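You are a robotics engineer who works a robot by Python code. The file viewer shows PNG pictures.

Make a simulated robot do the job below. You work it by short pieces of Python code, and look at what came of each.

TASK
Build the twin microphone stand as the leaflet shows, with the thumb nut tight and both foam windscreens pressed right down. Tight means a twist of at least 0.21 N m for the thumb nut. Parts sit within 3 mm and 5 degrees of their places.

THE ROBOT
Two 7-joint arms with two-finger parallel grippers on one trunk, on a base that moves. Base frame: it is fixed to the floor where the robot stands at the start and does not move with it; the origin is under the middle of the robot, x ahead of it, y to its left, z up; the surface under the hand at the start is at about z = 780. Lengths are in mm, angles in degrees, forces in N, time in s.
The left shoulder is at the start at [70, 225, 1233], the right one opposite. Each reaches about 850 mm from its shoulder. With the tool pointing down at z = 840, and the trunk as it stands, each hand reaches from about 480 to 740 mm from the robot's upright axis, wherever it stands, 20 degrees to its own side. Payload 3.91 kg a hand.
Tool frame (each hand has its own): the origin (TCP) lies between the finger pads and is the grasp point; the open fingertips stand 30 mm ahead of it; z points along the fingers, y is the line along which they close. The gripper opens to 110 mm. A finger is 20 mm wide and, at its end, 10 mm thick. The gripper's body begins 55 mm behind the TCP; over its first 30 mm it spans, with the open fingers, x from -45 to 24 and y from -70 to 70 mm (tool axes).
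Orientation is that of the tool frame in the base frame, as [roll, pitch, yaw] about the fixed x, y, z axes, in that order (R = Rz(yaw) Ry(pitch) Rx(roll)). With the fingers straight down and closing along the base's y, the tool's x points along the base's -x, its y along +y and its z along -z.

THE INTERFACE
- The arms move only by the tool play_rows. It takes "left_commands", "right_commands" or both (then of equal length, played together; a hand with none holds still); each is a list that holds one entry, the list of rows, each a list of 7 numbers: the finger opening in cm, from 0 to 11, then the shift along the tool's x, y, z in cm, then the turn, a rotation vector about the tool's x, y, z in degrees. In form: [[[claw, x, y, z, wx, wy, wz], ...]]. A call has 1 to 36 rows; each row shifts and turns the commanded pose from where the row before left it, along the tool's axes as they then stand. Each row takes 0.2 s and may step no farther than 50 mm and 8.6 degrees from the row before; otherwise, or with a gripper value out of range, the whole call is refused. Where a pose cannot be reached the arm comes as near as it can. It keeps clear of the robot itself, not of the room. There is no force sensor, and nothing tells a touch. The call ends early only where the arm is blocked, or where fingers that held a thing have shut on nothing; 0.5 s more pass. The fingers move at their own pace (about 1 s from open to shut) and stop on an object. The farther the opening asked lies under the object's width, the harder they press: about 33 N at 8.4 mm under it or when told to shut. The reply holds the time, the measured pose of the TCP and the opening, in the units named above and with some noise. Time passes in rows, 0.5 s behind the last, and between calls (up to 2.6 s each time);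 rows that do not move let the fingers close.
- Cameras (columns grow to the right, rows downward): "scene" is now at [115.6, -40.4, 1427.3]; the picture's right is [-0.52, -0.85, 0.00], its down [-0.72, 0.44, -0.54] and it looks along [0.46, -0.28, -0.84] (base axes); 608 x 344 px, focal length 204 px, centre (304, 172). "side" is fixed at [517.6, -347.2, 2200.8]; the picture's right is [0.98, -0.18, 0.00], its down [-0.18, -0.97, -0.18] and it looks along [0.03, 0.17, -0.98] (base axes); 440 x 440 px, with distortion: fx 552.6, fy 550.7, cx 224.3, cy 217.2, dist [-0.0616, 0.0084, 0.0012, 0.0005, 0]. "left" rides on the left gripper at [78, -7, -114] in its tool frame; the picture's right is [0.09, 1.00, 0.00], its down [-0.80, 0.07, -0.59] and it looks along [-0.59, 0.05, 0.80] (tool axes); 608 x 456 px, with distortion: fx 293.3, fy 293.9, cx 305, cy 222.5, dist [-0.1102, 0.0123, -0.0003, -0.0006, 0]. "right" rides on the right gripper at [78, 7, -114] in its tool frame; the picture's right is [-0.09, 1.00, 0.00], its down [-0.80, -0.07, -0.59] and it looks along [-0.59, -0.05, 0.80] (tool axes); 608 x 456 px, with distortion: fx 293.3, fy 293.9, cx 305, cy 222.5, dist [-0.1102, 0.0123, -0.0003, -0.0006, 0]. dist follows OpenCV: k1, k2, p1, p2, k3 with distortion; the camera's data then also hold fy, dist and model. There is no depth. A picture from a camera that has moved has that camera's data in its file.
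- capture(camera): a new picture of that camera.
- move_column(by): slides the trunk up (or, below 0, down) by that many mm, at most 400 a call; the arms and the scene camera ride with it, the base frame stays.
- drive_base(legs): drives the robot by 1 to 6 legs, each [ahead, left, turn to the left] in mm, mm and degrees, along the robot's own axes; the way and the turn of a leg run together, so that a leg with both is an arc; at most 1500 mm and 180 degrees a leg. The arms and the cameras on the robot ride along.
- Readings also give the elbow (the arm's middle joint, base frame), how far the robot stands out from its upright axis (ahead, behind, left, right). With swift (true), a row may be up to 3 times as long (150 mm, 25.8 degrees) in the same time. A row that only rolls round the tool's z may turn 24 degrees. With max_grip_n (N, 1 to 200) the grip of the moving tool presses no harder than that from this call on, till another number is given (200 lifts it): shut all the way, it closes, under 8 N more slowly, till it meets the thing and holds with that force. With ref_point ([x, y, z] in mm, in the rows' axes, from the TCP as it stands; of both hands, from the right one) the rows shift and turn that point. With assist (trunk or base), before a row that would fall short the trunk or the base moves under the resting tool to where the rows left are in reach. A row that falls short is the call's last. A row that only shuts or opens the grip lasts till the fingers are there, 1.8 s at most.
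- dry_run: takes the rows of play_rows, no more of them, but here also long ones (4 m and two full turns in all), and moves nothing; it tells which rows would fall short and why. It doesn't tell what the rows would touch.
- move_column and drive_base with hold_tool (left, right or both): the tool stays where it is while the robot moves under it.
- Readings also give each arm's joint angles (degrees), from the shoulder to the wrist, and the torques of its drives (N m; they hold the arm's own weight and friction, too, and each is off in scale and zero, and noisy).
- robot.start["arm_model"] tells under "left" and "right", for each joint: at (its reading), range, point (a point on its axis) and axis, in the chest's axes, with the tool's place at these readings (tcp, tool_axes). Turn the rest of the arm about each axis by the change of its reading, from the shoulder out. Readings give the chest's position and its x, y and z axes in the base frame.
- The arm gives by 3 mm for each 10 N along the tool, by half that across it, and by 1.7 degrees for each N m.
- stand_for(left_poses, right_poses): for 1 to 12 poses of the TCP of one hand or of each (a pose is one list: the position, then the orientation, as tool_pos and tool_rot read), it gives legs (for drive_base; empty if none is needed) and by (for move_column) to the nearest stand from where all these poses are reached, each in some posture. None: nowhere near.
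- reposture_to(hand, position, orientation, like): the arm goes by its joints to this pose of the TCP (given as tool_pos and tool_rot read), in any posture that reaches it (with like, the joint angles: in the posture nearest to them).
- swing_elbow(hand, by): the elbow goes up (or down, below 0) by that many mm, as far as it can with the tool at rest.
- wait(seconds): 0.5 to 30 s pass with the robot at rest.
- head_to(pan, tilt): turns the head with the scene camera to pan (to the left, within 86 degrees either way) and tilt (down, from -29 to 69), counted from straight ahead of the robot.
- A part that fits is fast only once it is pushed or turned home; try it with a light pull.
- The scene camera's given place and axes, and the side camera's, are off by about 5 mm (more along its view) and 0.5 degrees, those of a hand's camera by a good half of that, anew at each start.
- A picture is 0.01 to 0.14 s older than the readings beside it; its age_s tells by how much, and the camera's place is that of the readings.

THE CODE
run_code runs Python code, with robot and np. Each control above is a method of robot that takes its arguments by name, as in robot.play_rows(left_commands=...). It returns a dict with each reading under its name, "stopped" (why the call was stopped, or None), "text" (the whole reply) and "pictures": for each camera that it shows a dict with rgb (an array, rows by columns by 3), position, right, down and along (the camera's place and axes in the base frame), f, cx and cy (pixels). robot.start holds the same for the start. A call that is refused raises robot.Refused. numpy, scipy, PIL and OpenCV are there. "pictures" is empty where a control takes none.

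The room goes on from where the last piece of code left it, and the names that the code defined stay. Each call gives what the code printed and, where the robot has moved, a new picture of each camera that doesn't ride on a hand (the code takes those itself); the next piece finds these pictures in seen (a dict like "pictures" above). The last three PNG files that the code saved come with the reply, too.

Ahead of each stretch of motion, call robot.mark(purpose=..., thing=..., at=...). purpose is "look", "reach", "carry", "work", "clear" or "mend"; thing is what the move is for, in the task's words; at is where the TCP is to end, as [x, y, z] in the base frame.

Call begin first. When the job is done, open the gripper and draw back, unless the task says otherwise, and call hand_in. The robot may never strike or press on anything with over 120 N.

Request:
begin()

```text
The code runs in /workdir/runs/start0.
time: 0.0
left_tool_pos: [439.3, -60.3, 1137.5]
left_tool_rot: [180.0, 0.0, 180.0]
left_gripper_width: 110.1
left_joint angles: [143.8, -3.2, -122.4, 91.9, -51.2, 52.4, -172.0]
left_joint torques: [12.91, 5.43, 4.39, -6.21, 0.02, 0.1, -0.02]
left_elbow: [255.6, 191.1, 1471.0]
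right_tool_pos: [378.6, -346.8, 1058.1]
right_tool_rot: [-180.0, 0.0, 180.0]
right_gripper_width: 110.1
right_joint angles: [-15.5, 116.3, 21.6, 123.8, -78.7, 23.0, 134.6]
right_joint torques: [9.65, 10.41, 6.61, -3.27, -0.02, 0.0, 0.01]
right_elbow: [124.0, -490.8, 1362.6]
trunk travel left (down, up): [-728.0, 212.0]
robot x, y, heading: [1.3, -0.7, -0.3]
stands out: [486.0, 265.0, 285.0, 574.0]
chest position: [3.8, -2.2, 1232.4]
chest axes: [[1.0, 0.0, -0.0033], [0.0, 1.0, 0.002], [0.0033, -0.002, 1.0]]
head pan, tilt: [-31.7, 57.4]
at 0 s; pictures: scene, side
```

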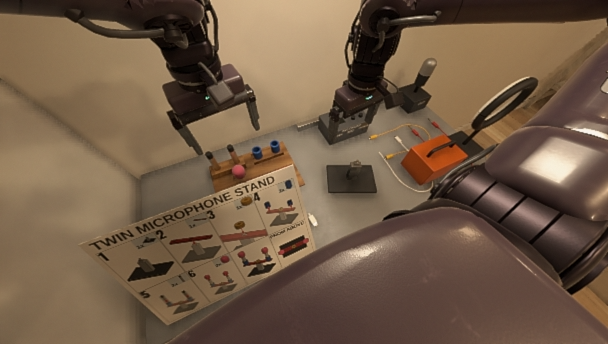

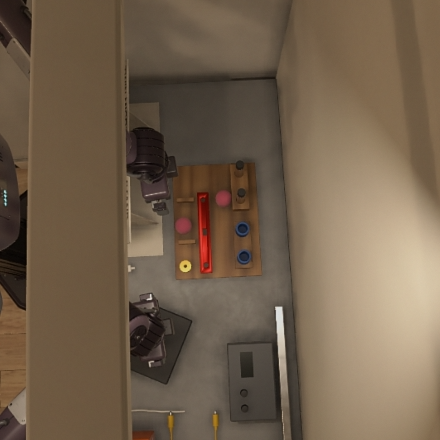

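```python
from PIL import Image
import cv2, os
print(robot.start.keys())
print(robot.start['arm_model'])
def save(img,name,scale=1,crop=None):
    im=Image.fromarray(img)
    if crop: im=im.crop(crop)
    if scale!=1: im=im.resize((int(im.width*scale),int(im.height*scale)),Image.LANCZOS)
    im.save(name)
P={}
for c in ['scene','side','left','right']:
    r=robot.capture(camera=c); P[c]=r['pictures'][c]
    print(c,{k:v for k,v in P[c].items() if k!='rgb'})
save(P['scene']['rgb'],'a.png',5,(70,130,330,335))
save(P['left']['rgb'],'b.png',2)
save(P['right']['rgb'],'c.png',2)
```

```text
dict_keys(['stopped', 'text', 'time', 'left_tool_pos', 'left_tool_rot', 'left_gripper_width', 'left_joint angles', 'left_joint torques', 'left_elbow', 'right_tool_pos', 'right_tool_rot', 'right_gripper_width', 'right_joint angles', 'right_joint torques', 'right_elbow', 'trunk travel left (down, up)', 'robot x, y, heading', 'stands out', 'chest position', 'chest axes', 'head pan, tilt', 'pictures', 'arm_model'])
{'left': {'at': [143.82, -3.24, -122.36, 91.86, -51.23, 52.44, -172.03], 'range': [[-66.0, 170.0], [-23.0, 147.0], [-147.0, 147.0], [2.0, 144.0], [-84.0, 84.0], [-115.0, 115.0], [-172.0, 172.0]], 'point': [[65.9, 157.5, 0.1], [65.9, 227.5, 0.0], [118.7, 222.5, 72.7], [250.0, 194.1, 235.3], [371.9, -47.4, 143.6], [431.0, -55.8, 98.2], [431.3, -55.9, 43.2]], 'axis': [[0.0, -1.0, 0.002], [-0.8091, 0.0012, 0.5876], [-0.5867, 0.0549, -0.8079], [0.7013, 0.5334, -0.473], [-0.5995, 0.0823, -0.7961], [0.1384, 0.9904, -0.0018], [-0.0053, 0.0026, 1.0]], 'slides': [False, False, False, False, False, False, False], 'tcp': [432.0, -56.3, -91.8], 'tool_axes': [[-1.0, -0.0002, -0.0053], [-0.0002, 1.0, -0.0026], [0.0053, -0.0026, -1.0]]}, 'right': {'at': [-15.5, 116.26, 21.61, 123.75, -78.74, 23.0,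 134.6], 'range': [[-66.0, 170.0], [-23.0, 147.0], [-147.0, 147.0], [2.0, 144.0], [-84.0, 84.0], [-115.0, 115.0], [-172.0, 172.0]], 'point': [[65.9, -152.5, 0.7], [65.9, -222.5, 0.9], [76.4, -303.2, 39.4], [120.6, -488.0, 130.9], [348.1, -320.6, 88.2], [369.1, -341.7, 19.4], [369.4, -341.9, -35.6]], 'axis': [[0.0, -1.0, 0.002], [-0.9645, 0.0005, 0.264], [0.1168, -0.896, 0.4285], [-0.1351, 0.4131, 0.9006], [0.6438, -0.6543, 0.3967], [0.7123, 0.7019, 0.0018], [0.0058, -0.0033, -1.0]], 'slides': [False, False, False, False, False, False, False], 'tcp': [370.2, -342.3, -170.6], 'tool_axes': [[-1.0, 0.0004, -0.0058], [0.0004, 1.0, -0.0033], [0.0058, -0.0033, -1.0]]}}
scene {'position': array([ 115.6,  -40.4, 1427.3]), 'right': array([-0.5249, -0.8512,  0.    ]), 'down': array([-0.7191,  0.4434, -0.5351]), 'along': array([ 0.4554, -0.2809, -0.8448]), 'f': 203.5, 'cx': 304.0, 'cy': 172.0, 'age_s': 0.074}
side {'position': array([ 517.6, -347.2, 2200.8]), 'right': array([ 0.9839, -0.1789,  0.    ]), 'down': array([-0.176 , -0.9682, -0.1775]), 'along': array([ 0.0318,  0.1747, -0.9841]), 'f': 552.6, 'cx': 224.3, 'cy': 217.2, 'fy': 550.7, 'dist': array([-0.0616,  0.0084,  0.0012,  0.0005,  0.    ]), 'model': 'radial', 'age_s': 0.073}
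left {'position': array([ 362.1,  -66.8, 1251. ]), 'right': array([-0.0864,  0.9963,  0.0022]), 'down': array([0.8021, 0.0683, 0.5934]), 'along': array([ 0.591 ,  0.053 , -0.8049]), 'f': 293.3, 'cx': 305.0, 'cy': 222.5, 'fy': 293.9, 'dist': array([-0.1102,  0.0123, -0.0003, -0.0006,  0.    ]), 'model': 'radial', 'age_s': 0.072}
right {'position': array([ 298.5, -339. , 1170.8]), 'right': array([8.820e-02, 9.961e-01, 6.000e-04]), 'down': array([ 0.8007, -0.0714,  0.595 ]), 'along': array([ 0.5927, -0.052 , -0.8038]), 'f': 293.3, 'cx': 305.0, 'cy': 222.5, 'fy': 293.9, 'dist': array([-0.1102,  0.0123, -0.0003, -0.0006,  0.    ]), 'model': 'radial', 'age_s': 0.1}
at 0 s; pictures: a.png, b.png, c.png
```

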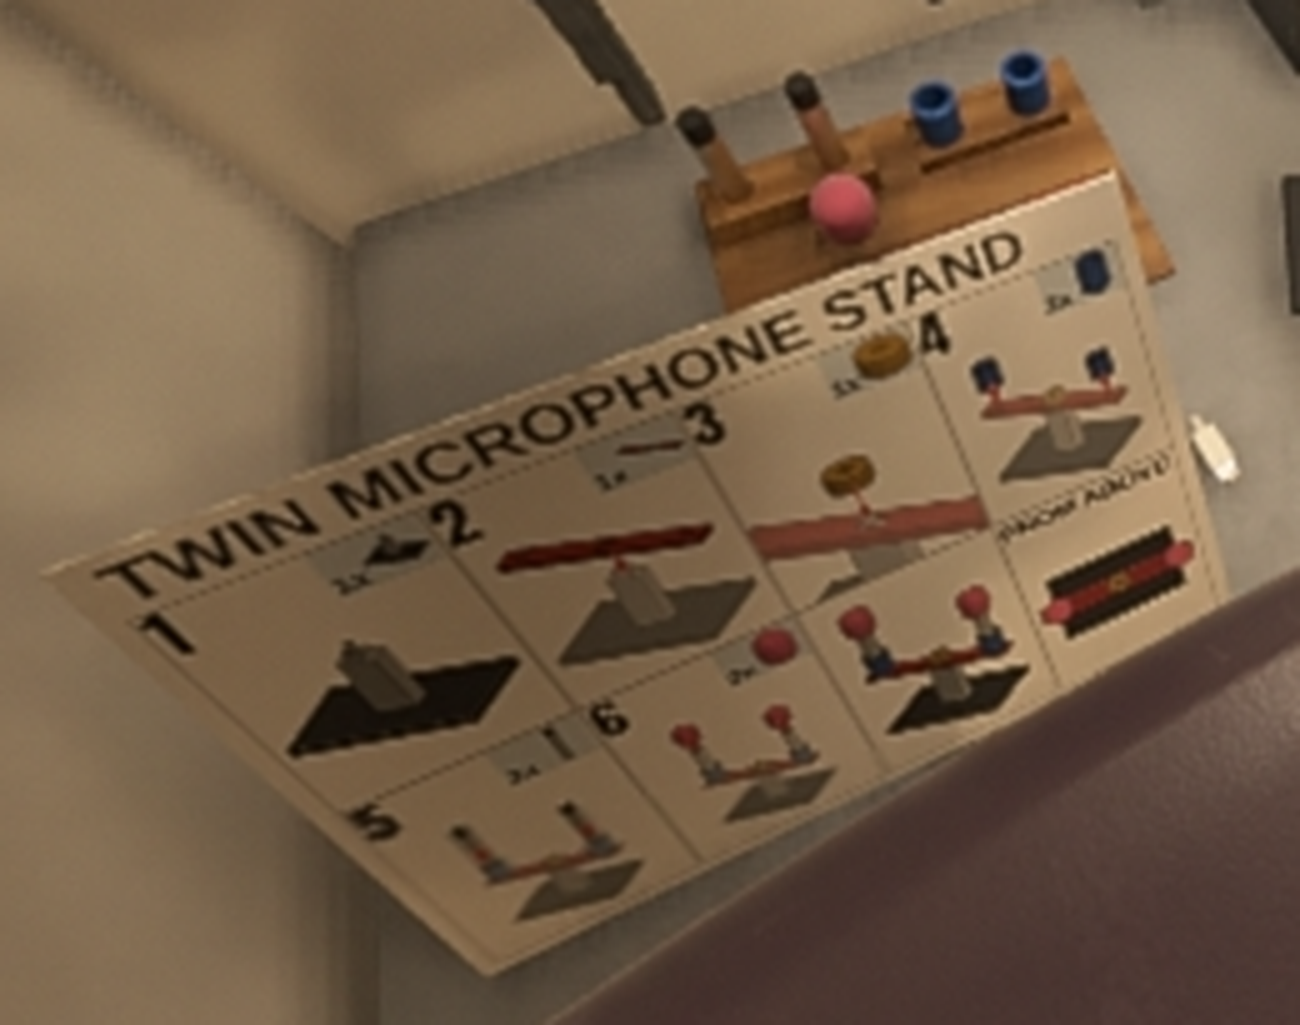

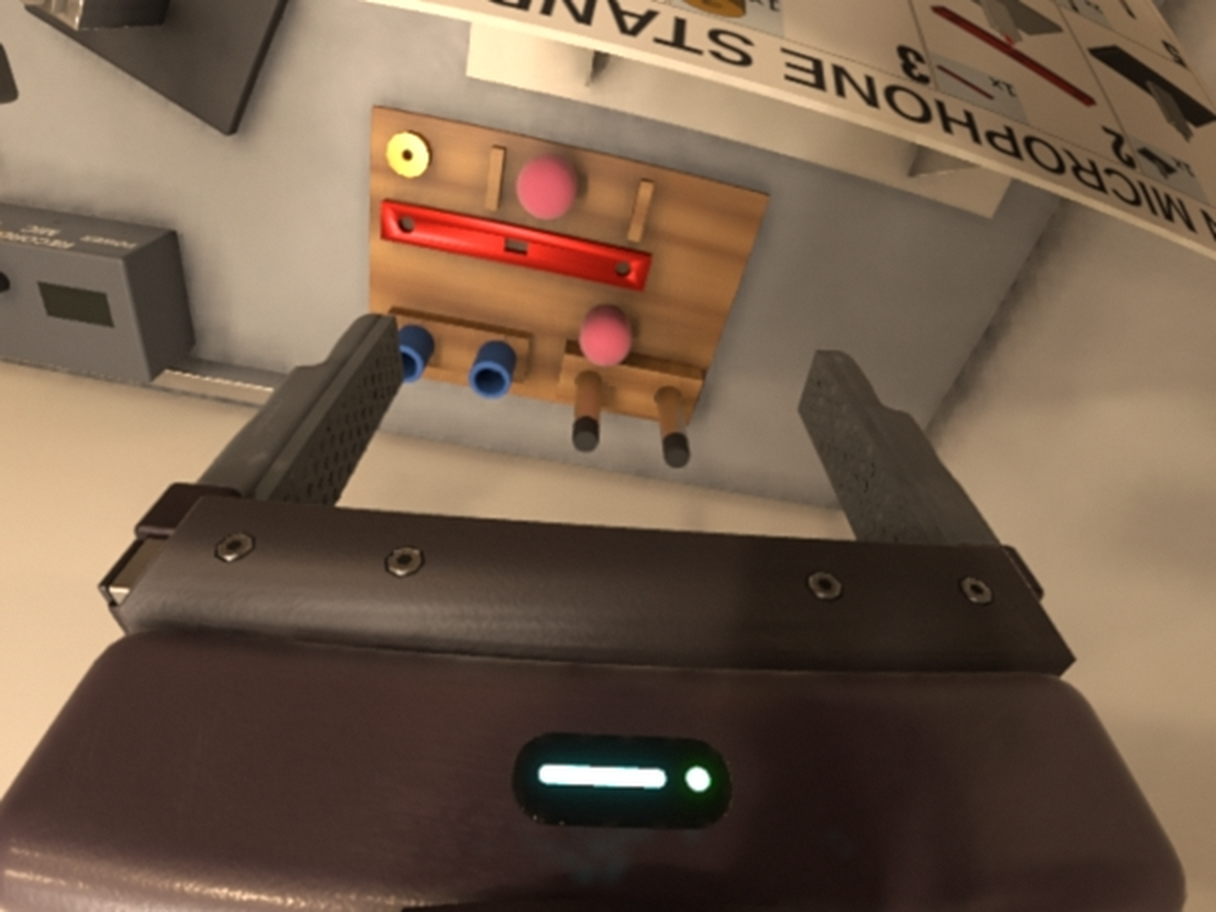

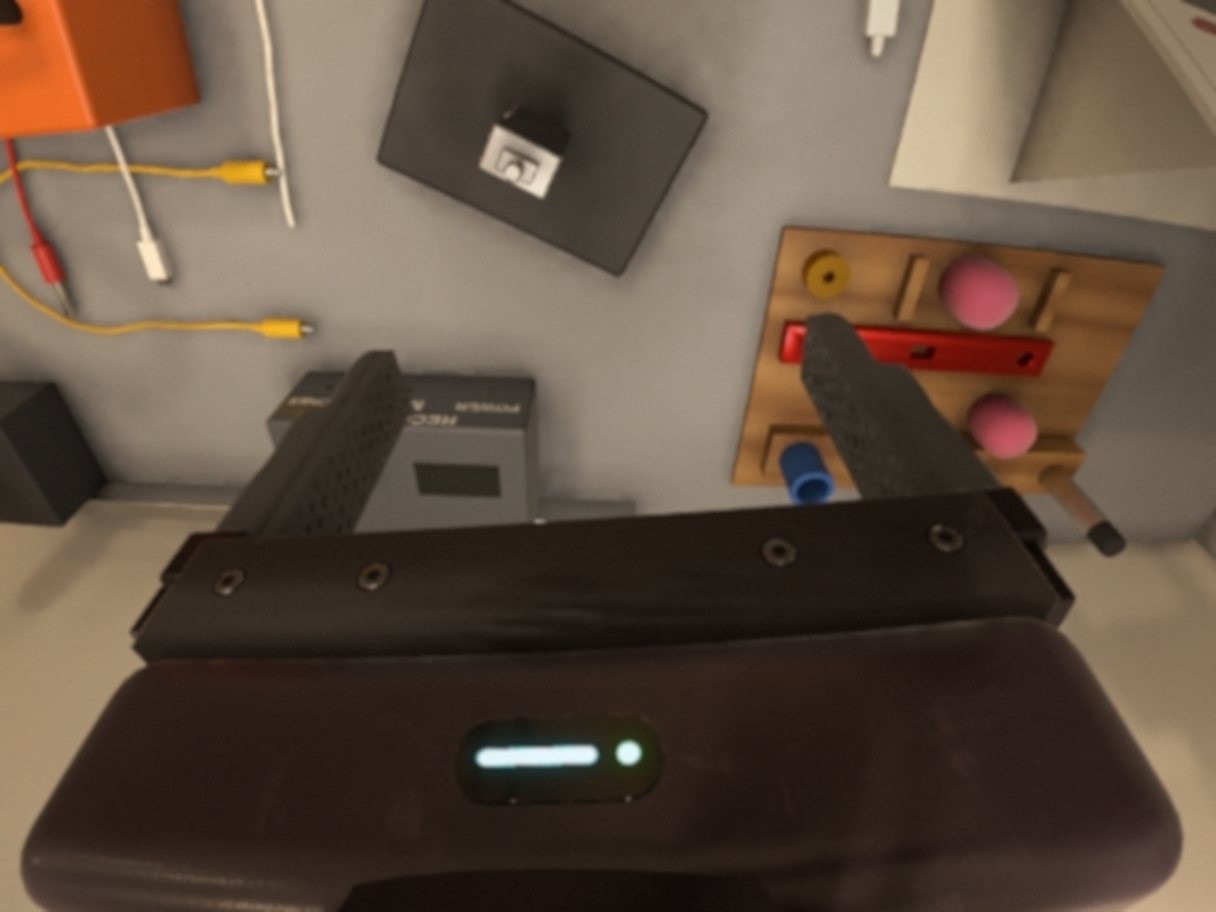

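```python
from scipy.spatial.transform import Rotation as Rot
def cap(c,n=1):
    acc=None
    for i in range(n):
        r=robot.capture(camera=c); p=r['pictures'][c]
        acc=p['rgb'].astype(float) if acc is None else acc+p['rgb']
    p=dict(p); p['rgb']=np.clip(acc/n,0,255).astype(np.uint8); p['f32']=(acc/n).astype(np.float32); p['reply']={k:v for k,v in r.items() if k!='pictures'}
    return p
def K(p): return np.array([[p['f'],0,p['cx']],[0,p.get('fy',p['f']),p['cy']],[0,0,1]],float)
def D(p): return np.array(p.get('dist',np.zeros(5)),float)
def Rc(p): return np.stack([p['right'],p['down'],p['along']],1)
def ray(p,u,v):
    x=cv2.undistortPointsIter(np.array([[[u,v]]],float),K(p),D(p),None,None,(3,50,1e-9))[0,0]
    d=Rc(p)@np.array([x[0],x[1],1]); return np.array(p['position'],float),d/np.linalg.norm(d)
def onz(p,u,v,z):
    o,d=ray(p,u,v); return o+d*(z-o[2])/d[2]
def proj(p,X):
    X=np.atleast_2d(np.array(X,float)); Xc=(X-p['position'])@Rc(p)
    return cv2.projectPoints(Xc,np.zeros(3),np.zeros(3),K(p),D(p))[0][:,0]
def tri(obs):
    A=np.zeros((3,3));b=np.zeros(3);rs=[ray(*o) for o in obs]
    for o,d in rs:
        M=np.eye(3)-np.outer(d,d);A+=M;b+=M@o
    X=np.linalg.solve(A,b)
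    return X,[float(np.linalg.norm(np.cross(X-o,d))) for o,d in rs]
np.set_printoptions(precision=1,suppress=True)
P0={c:cap(c,12) for c in ['scene','side','left','right']}
print(P0['scene']['reply'])
src=np.array([[42,572],[1115,172],[1232,622],[487,976]],np.float32)/5+np.array([70,130],np.float32)-0.5
dst=np.array([[0,0],[1600,0],[1600,900],[0,900]],np.float32)
H=cv2.getPerspectiveTransform(src,dst)
w=cv2.warpPerspective(P0['scene']['f32'],H,(1600,900),flags=cv2.INTER_CUBIC)
save(np.clip(255*(np.clip(w,0,255)/200)**0.8,0,255).astype(np.uint8),'a.png')
save(P0['side']['rgb'],'b.png',6,(120,140,290,400))
save(P0['left']['rgb'],'c.png',6,(170,40,400,245))
```

```text
{'stopped': None, 'text': 'taken', 'taken': ''}
at 0 s; pictures: a.png, b.png, c.png
```

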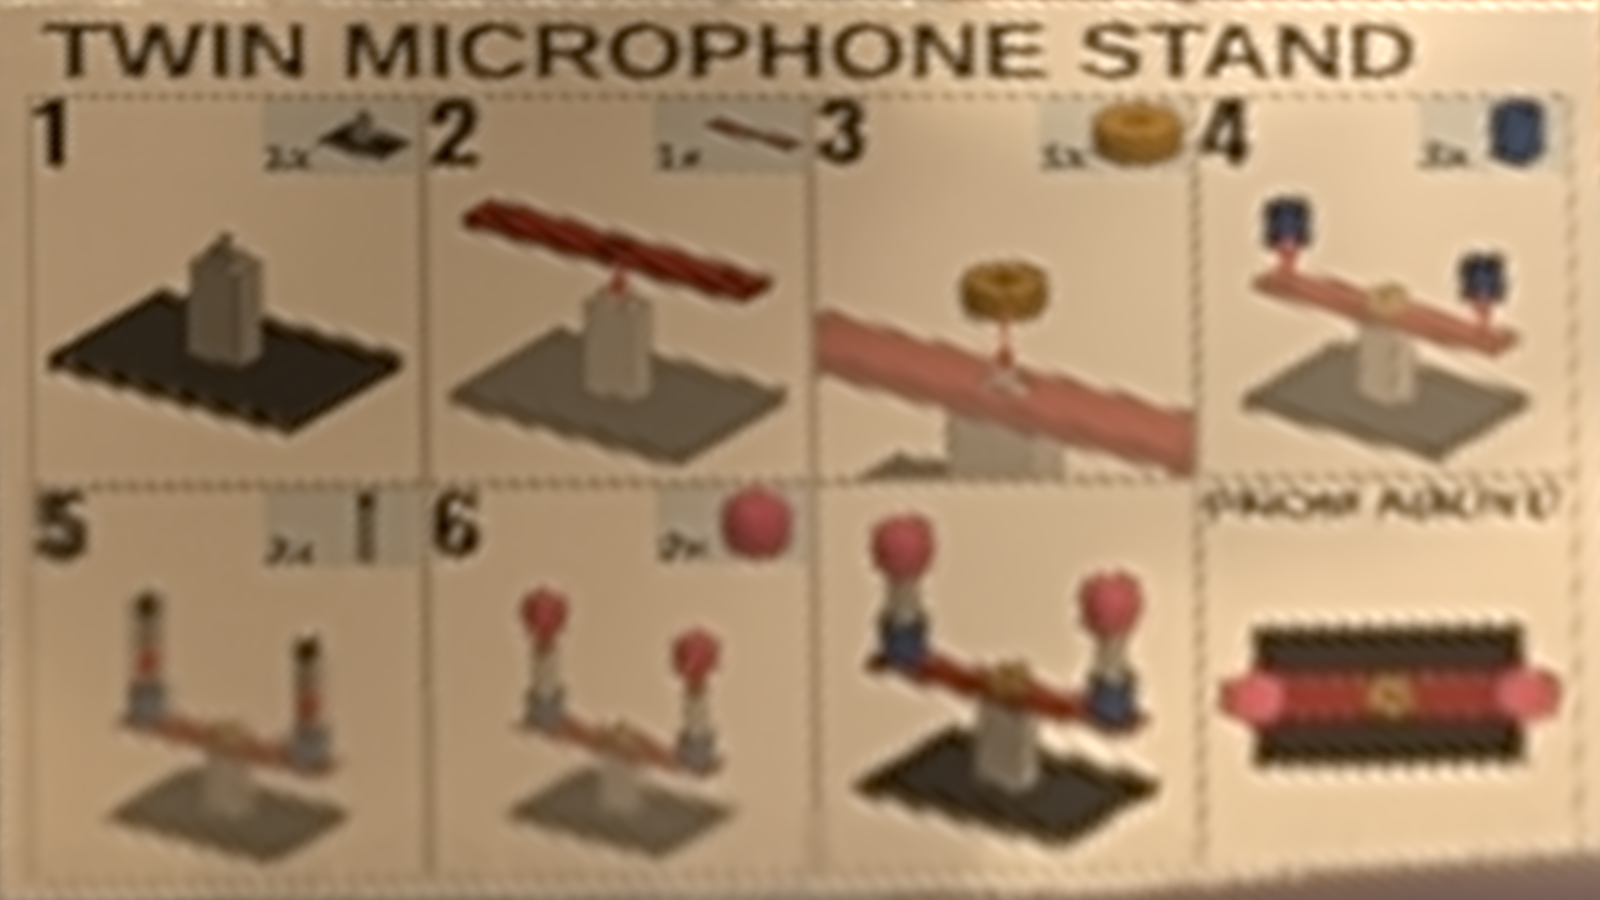

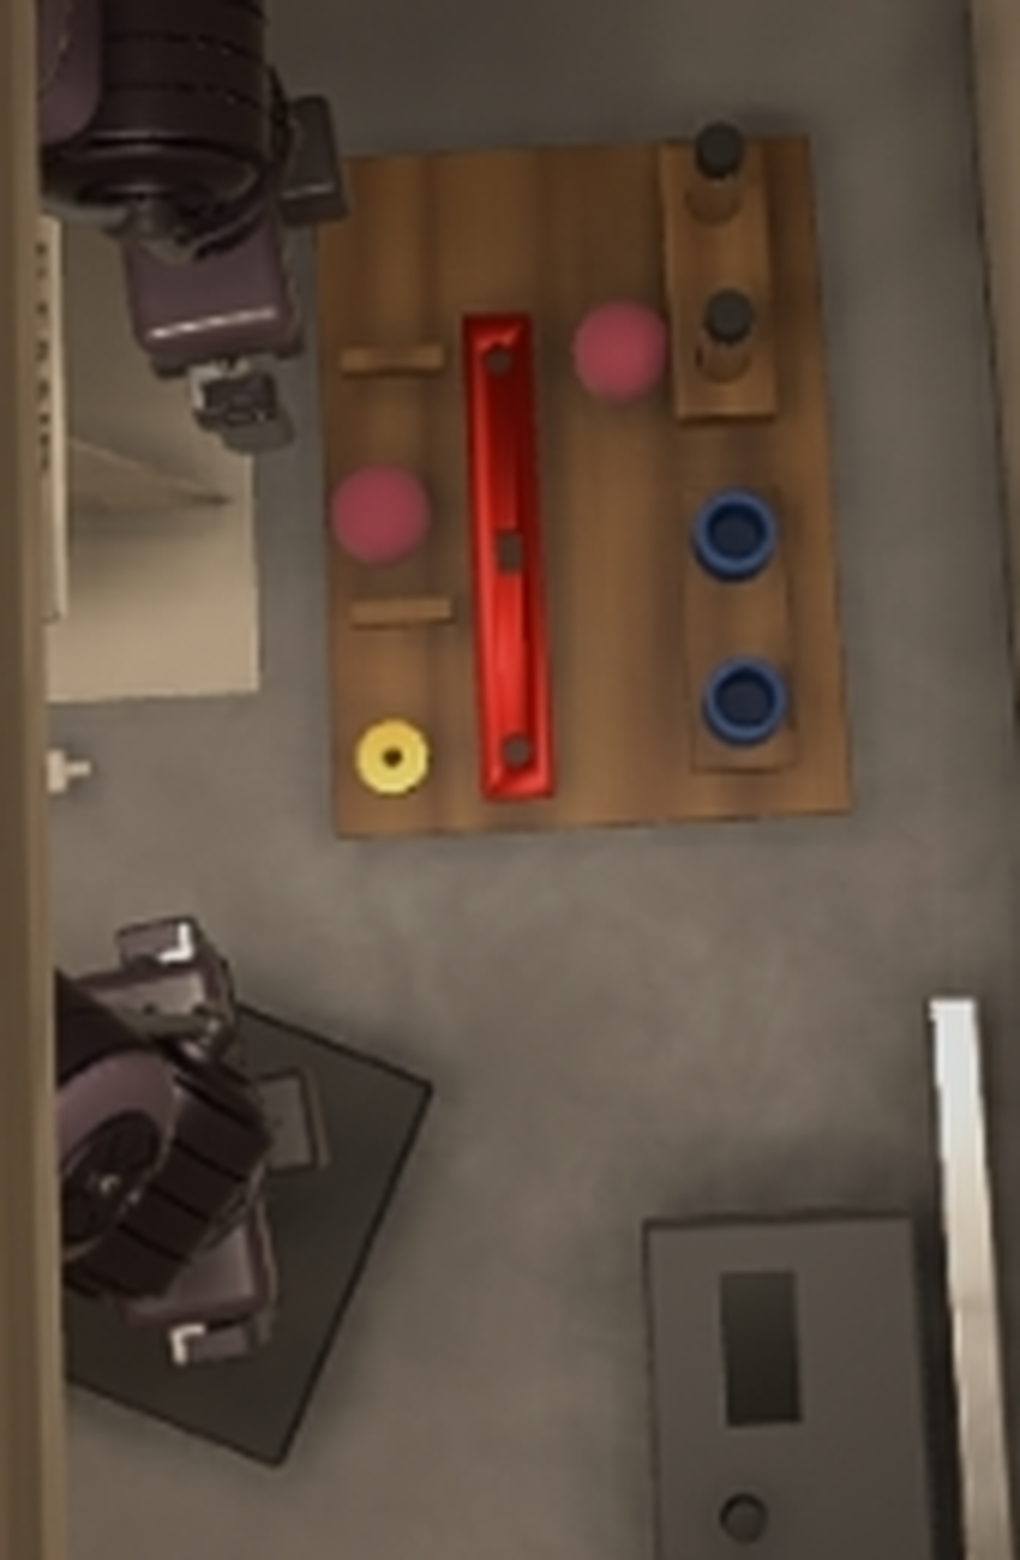

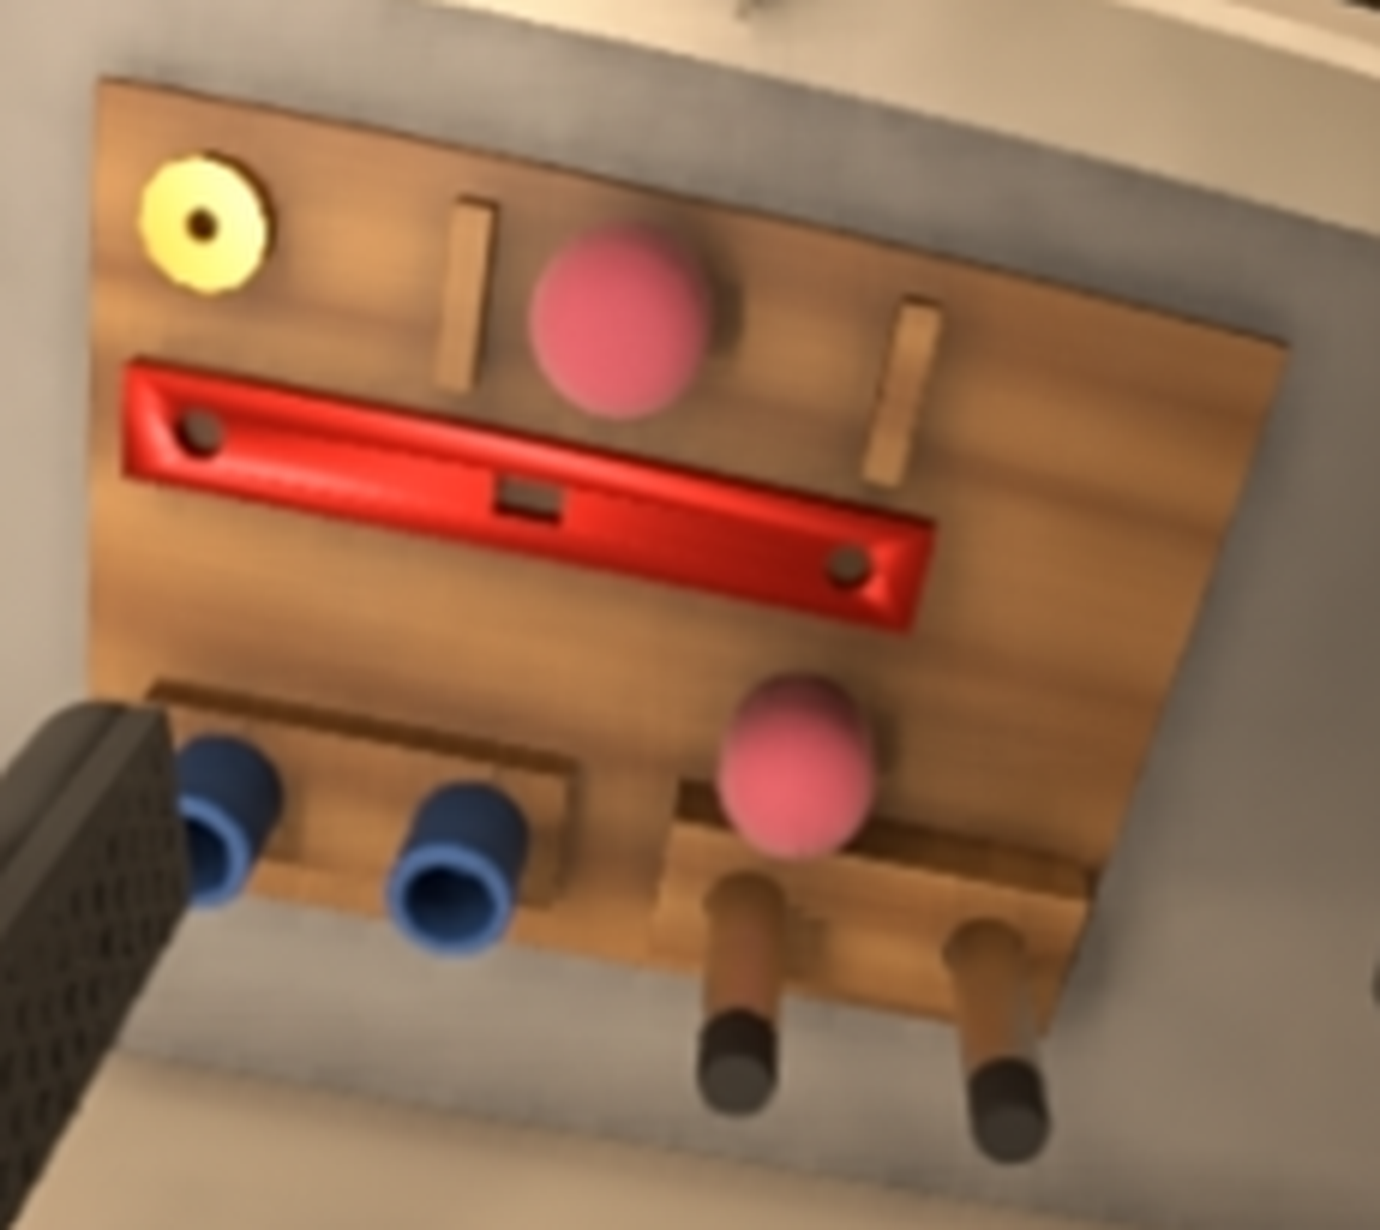

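```python
def px(x,y,s,crop): return ((x+0.5)/s-0.5+crop[0],(y+0.5)/s-0.5+crop[1])
S=lambda x,y:(P0['side'],*px(x,y,6,(120,140)))
L=lambda x,y:(P0['left'],*px(x,y,6,(170,40)))
Rr=lambda x,y:(P0['right'],*px(x,y,2,(0,0)))
Sc=lambda x,y:(P0['scene'],*px(x,y,5,(70,130)))
pts={'nut':[S(392,756),L(202,224),Rr(828,277)],
'barhole_r':[S(516,750),L(199,435)],
'barmid':[S(508,552),L(528,500),Rr(922,352)],
'barhole_l':[S(497,360),L(848,568),Rr(1025,358)],
'ball1':[S(381,514),L(620,321),Rr(980,292)],
'ball2':[S(620,351),L(797,770),Rr(1002,426),Sc(843,208)],
'hold_l':[S(735,531),L(450,897),Sc(933,100)],
'hold_r':[S(746,698),Rr(811,488),Sc(1024,70)],
'mic_r':[S(729,313),L(737,1082),Sc(798,84),Rr(1110,543)],
'mic_l':[S(719,146),L(1011,1130),Sc(693,119)],
'tray1':[S(337,836),L(101,78),Rr(784,229)],
'tray2':[L(1288,346),Rr(1164,266)],
'tray3':[S(851,811),Rr(733,484),Sc(1060,58)],
'tray4':[S(808,137),L(1045,1035)],
'basecorner':[S(430,1086),Rr(620,274),(P0['left'],*px(230,133,2,(0,0)))],
'basecorner2':[S(277,1463),Rr(378,160)],
}
for k,o in pts.items():
    X,e=tri(o);print(k,X,np.round(e,1))
save(P0['right']['rgb'],'a.png',7,(180,0,365,145))
save(P0['right']['rgb'],'b.png',6,(355,100,595,290))
save(P0['scene']['rgb'],'c.png',5,(280,40,560,230))
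```

```text
nut [ 444.7 -205.6  802.3] [2.9 1.4 2.5]
barhole_r [ 495.4 -210.3  804.8] [1.4 1.4]
barmid [ 507.8 -127.4  799.4] [2.5 1.6 2.1]
barhole_l [518.1 -43.6 800.4] [2.8 2.3 2. ]
ball1 [ 457.8 -103.5  812.8] [2.5 2.1 1.5]
ball2 [572.1 -50.4 811.7] [4.2 2.4 3.5 4.9]
hold_l [ 600.7 -139.8  847.1] [2.3 1.6 3.6]
hold_r [ 594.6 -210.3  840.6] [2.8 3.4 3.9]
mic_r [593.3 -57.1 930. ] [18.9  6.   4.  20.9]
mic_l [620.1   7.9 905.1] [2.  2.5 3.8]
tray1 [ 415.4 -233.1  786.1] [3.  1.4 2.7]
tray2 [457.5  66.5 778.5] [0. 0.]
tray3 [ 633.3 -258.7  786.2] [3.9 3.5 6.4]
tray4 [667.2  33.8 793.7] [0.4 0.4]
basecorner [ 436.  -343.1  792.6] [1.9 1.8 1.5]
basecorner2 [ 347.7 -481.5  803.8] [0.5 0.5]
at 0 s; pictures: a.png, b.png, c.png
```

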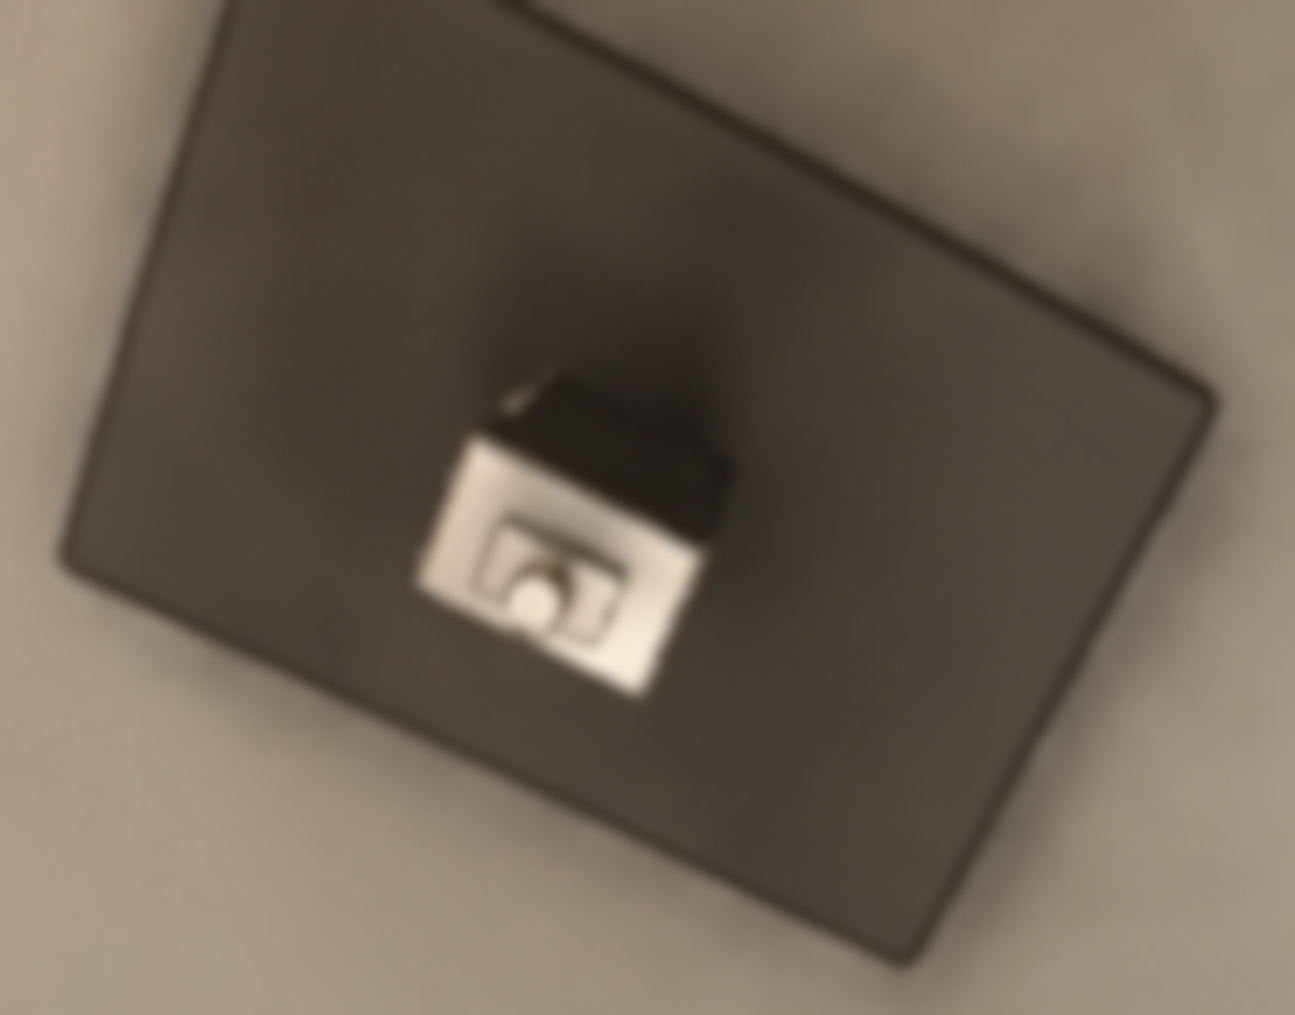

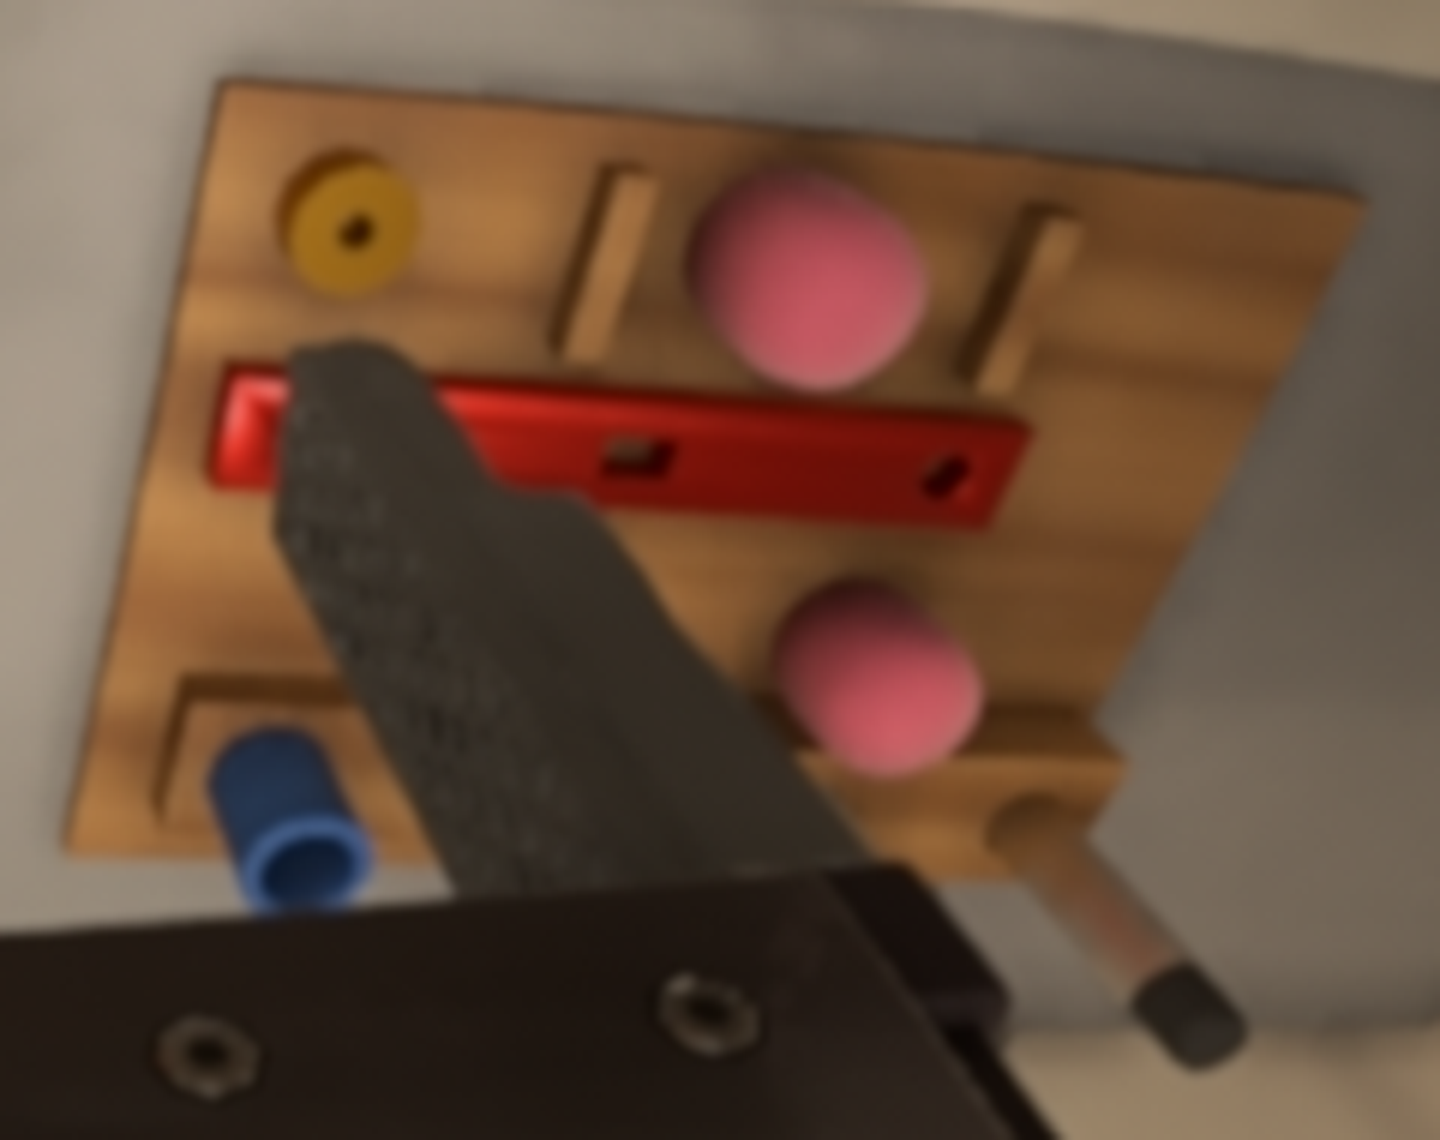

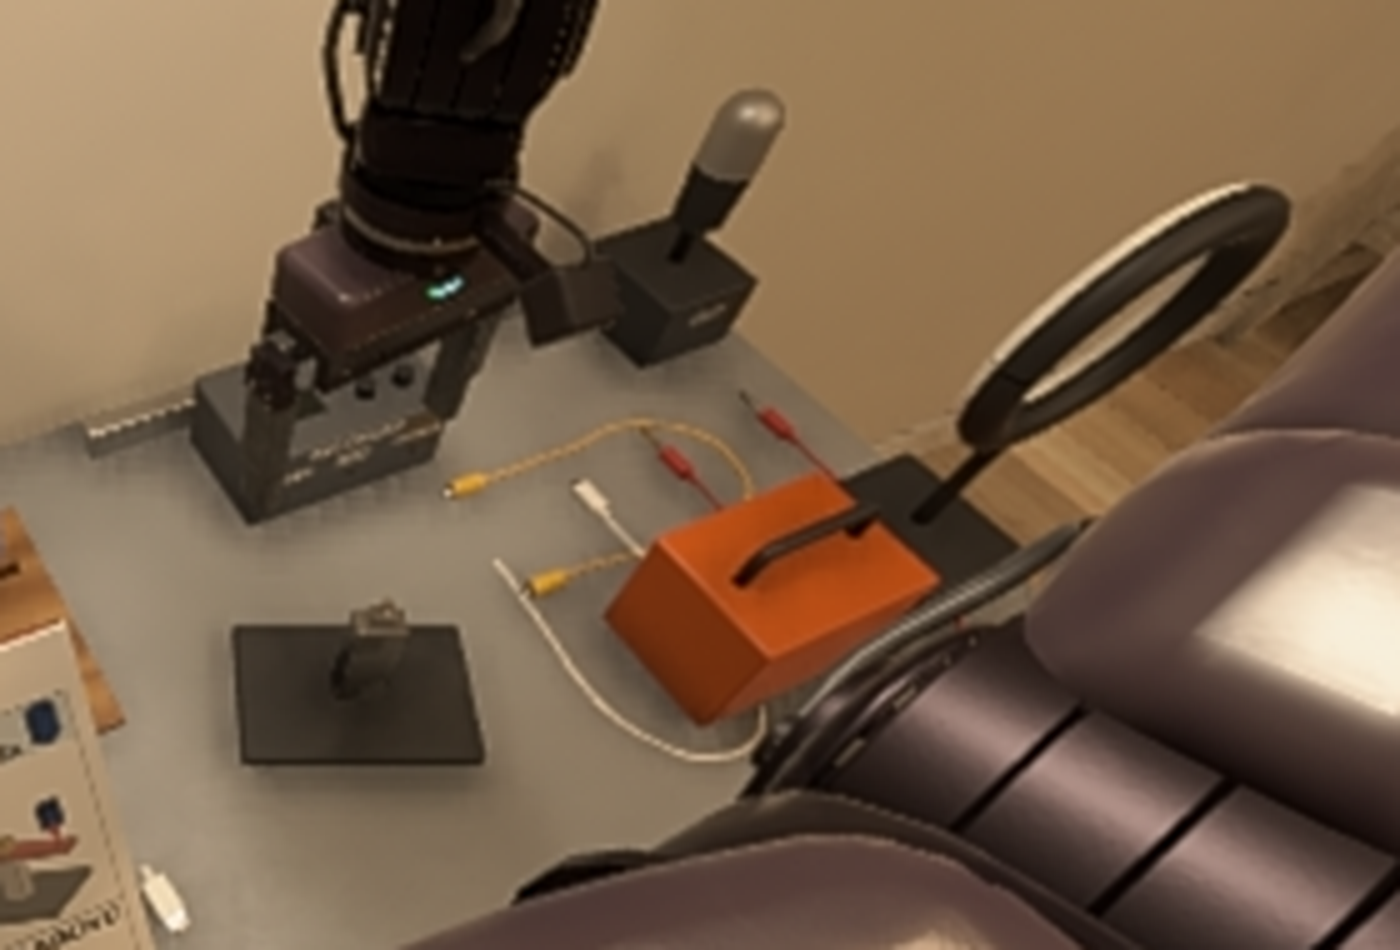

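```python
R7=lambda x,y:(P0['right'],*px(x,y,7,(180,0)))
R6=lambda x,y:(P0['right'],*px(x,y,6,(355,100)))
Sc2=lambda x,y:(P0['scene'],*px(x,y,5,(280,40)))
pts2={'bc1':[R7(905,962),Sc2(234,627),S(430,1086)],
'bc2':[R7(62,562),Sc2(457,627),S(277,1463)],
'bc3':[R7(1215,405),Sc2(242,761)],
'stud':[R7(535,602),Sc2(386,605)],
'post1':[R7(640,697),Sc2(352,609)],
'post2':[R7(706,552),Sc2(356,634)],
'post3':[R7(472,433),Sc2(408,634)],
'post4':[R7(415,583),Sc2(401,609)],
'leafTR':[Sc(1115,172),S(66,617)],
'mic_l':[S(719,146),L(1011,1130),Sc(693,119),R6(1210,1040)],
'mic_r':[S(729,313),L(737,1082),Sc(798,84)],
}
for k,o in pts2.items():
    X,e=tri(o);print(k,X,np.round(e,1))
save(P0['side']['rgb'],'a.png',3)
save(P0['left']['rgb'],'b.png',3,(150,0,608,150))
save(P0['scene']['rgb'],'c.png',2.5)
```

```text
bc1 [ 436.8 -342.6  793.8] [3.3 4.2 2.6]
bc2 [ 348.4 -481.8  798.3] [1.8 2.7 1.8]
bc3 [ 347.1 -284.3  781.8] [1.4 1.4]
stud [ 349.6 -386.2  893.4] [1.8 1.8]
post1 [ 367.2 -377.2  874. ] [1.9 1.9]
post2 [ 348.6 -365.1  877.3] [2. 2.]
post3 [ 330.4 -393.   879.1] [1.9 1.9]
post4 [ 349.1 -404.7  875.4] [2.5 2.5]
leafTR [ 351.8 -158.2 1046.1] [2.2 2.2]
mic_l [622.9   7.9 900.5] [3.4 2.3 4.2 3. ]
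mic_r [611.3 -60.7 905.6] [2.6 2.3 4.3]
at 0 s; pictures: a.png, b.png, c.png
```

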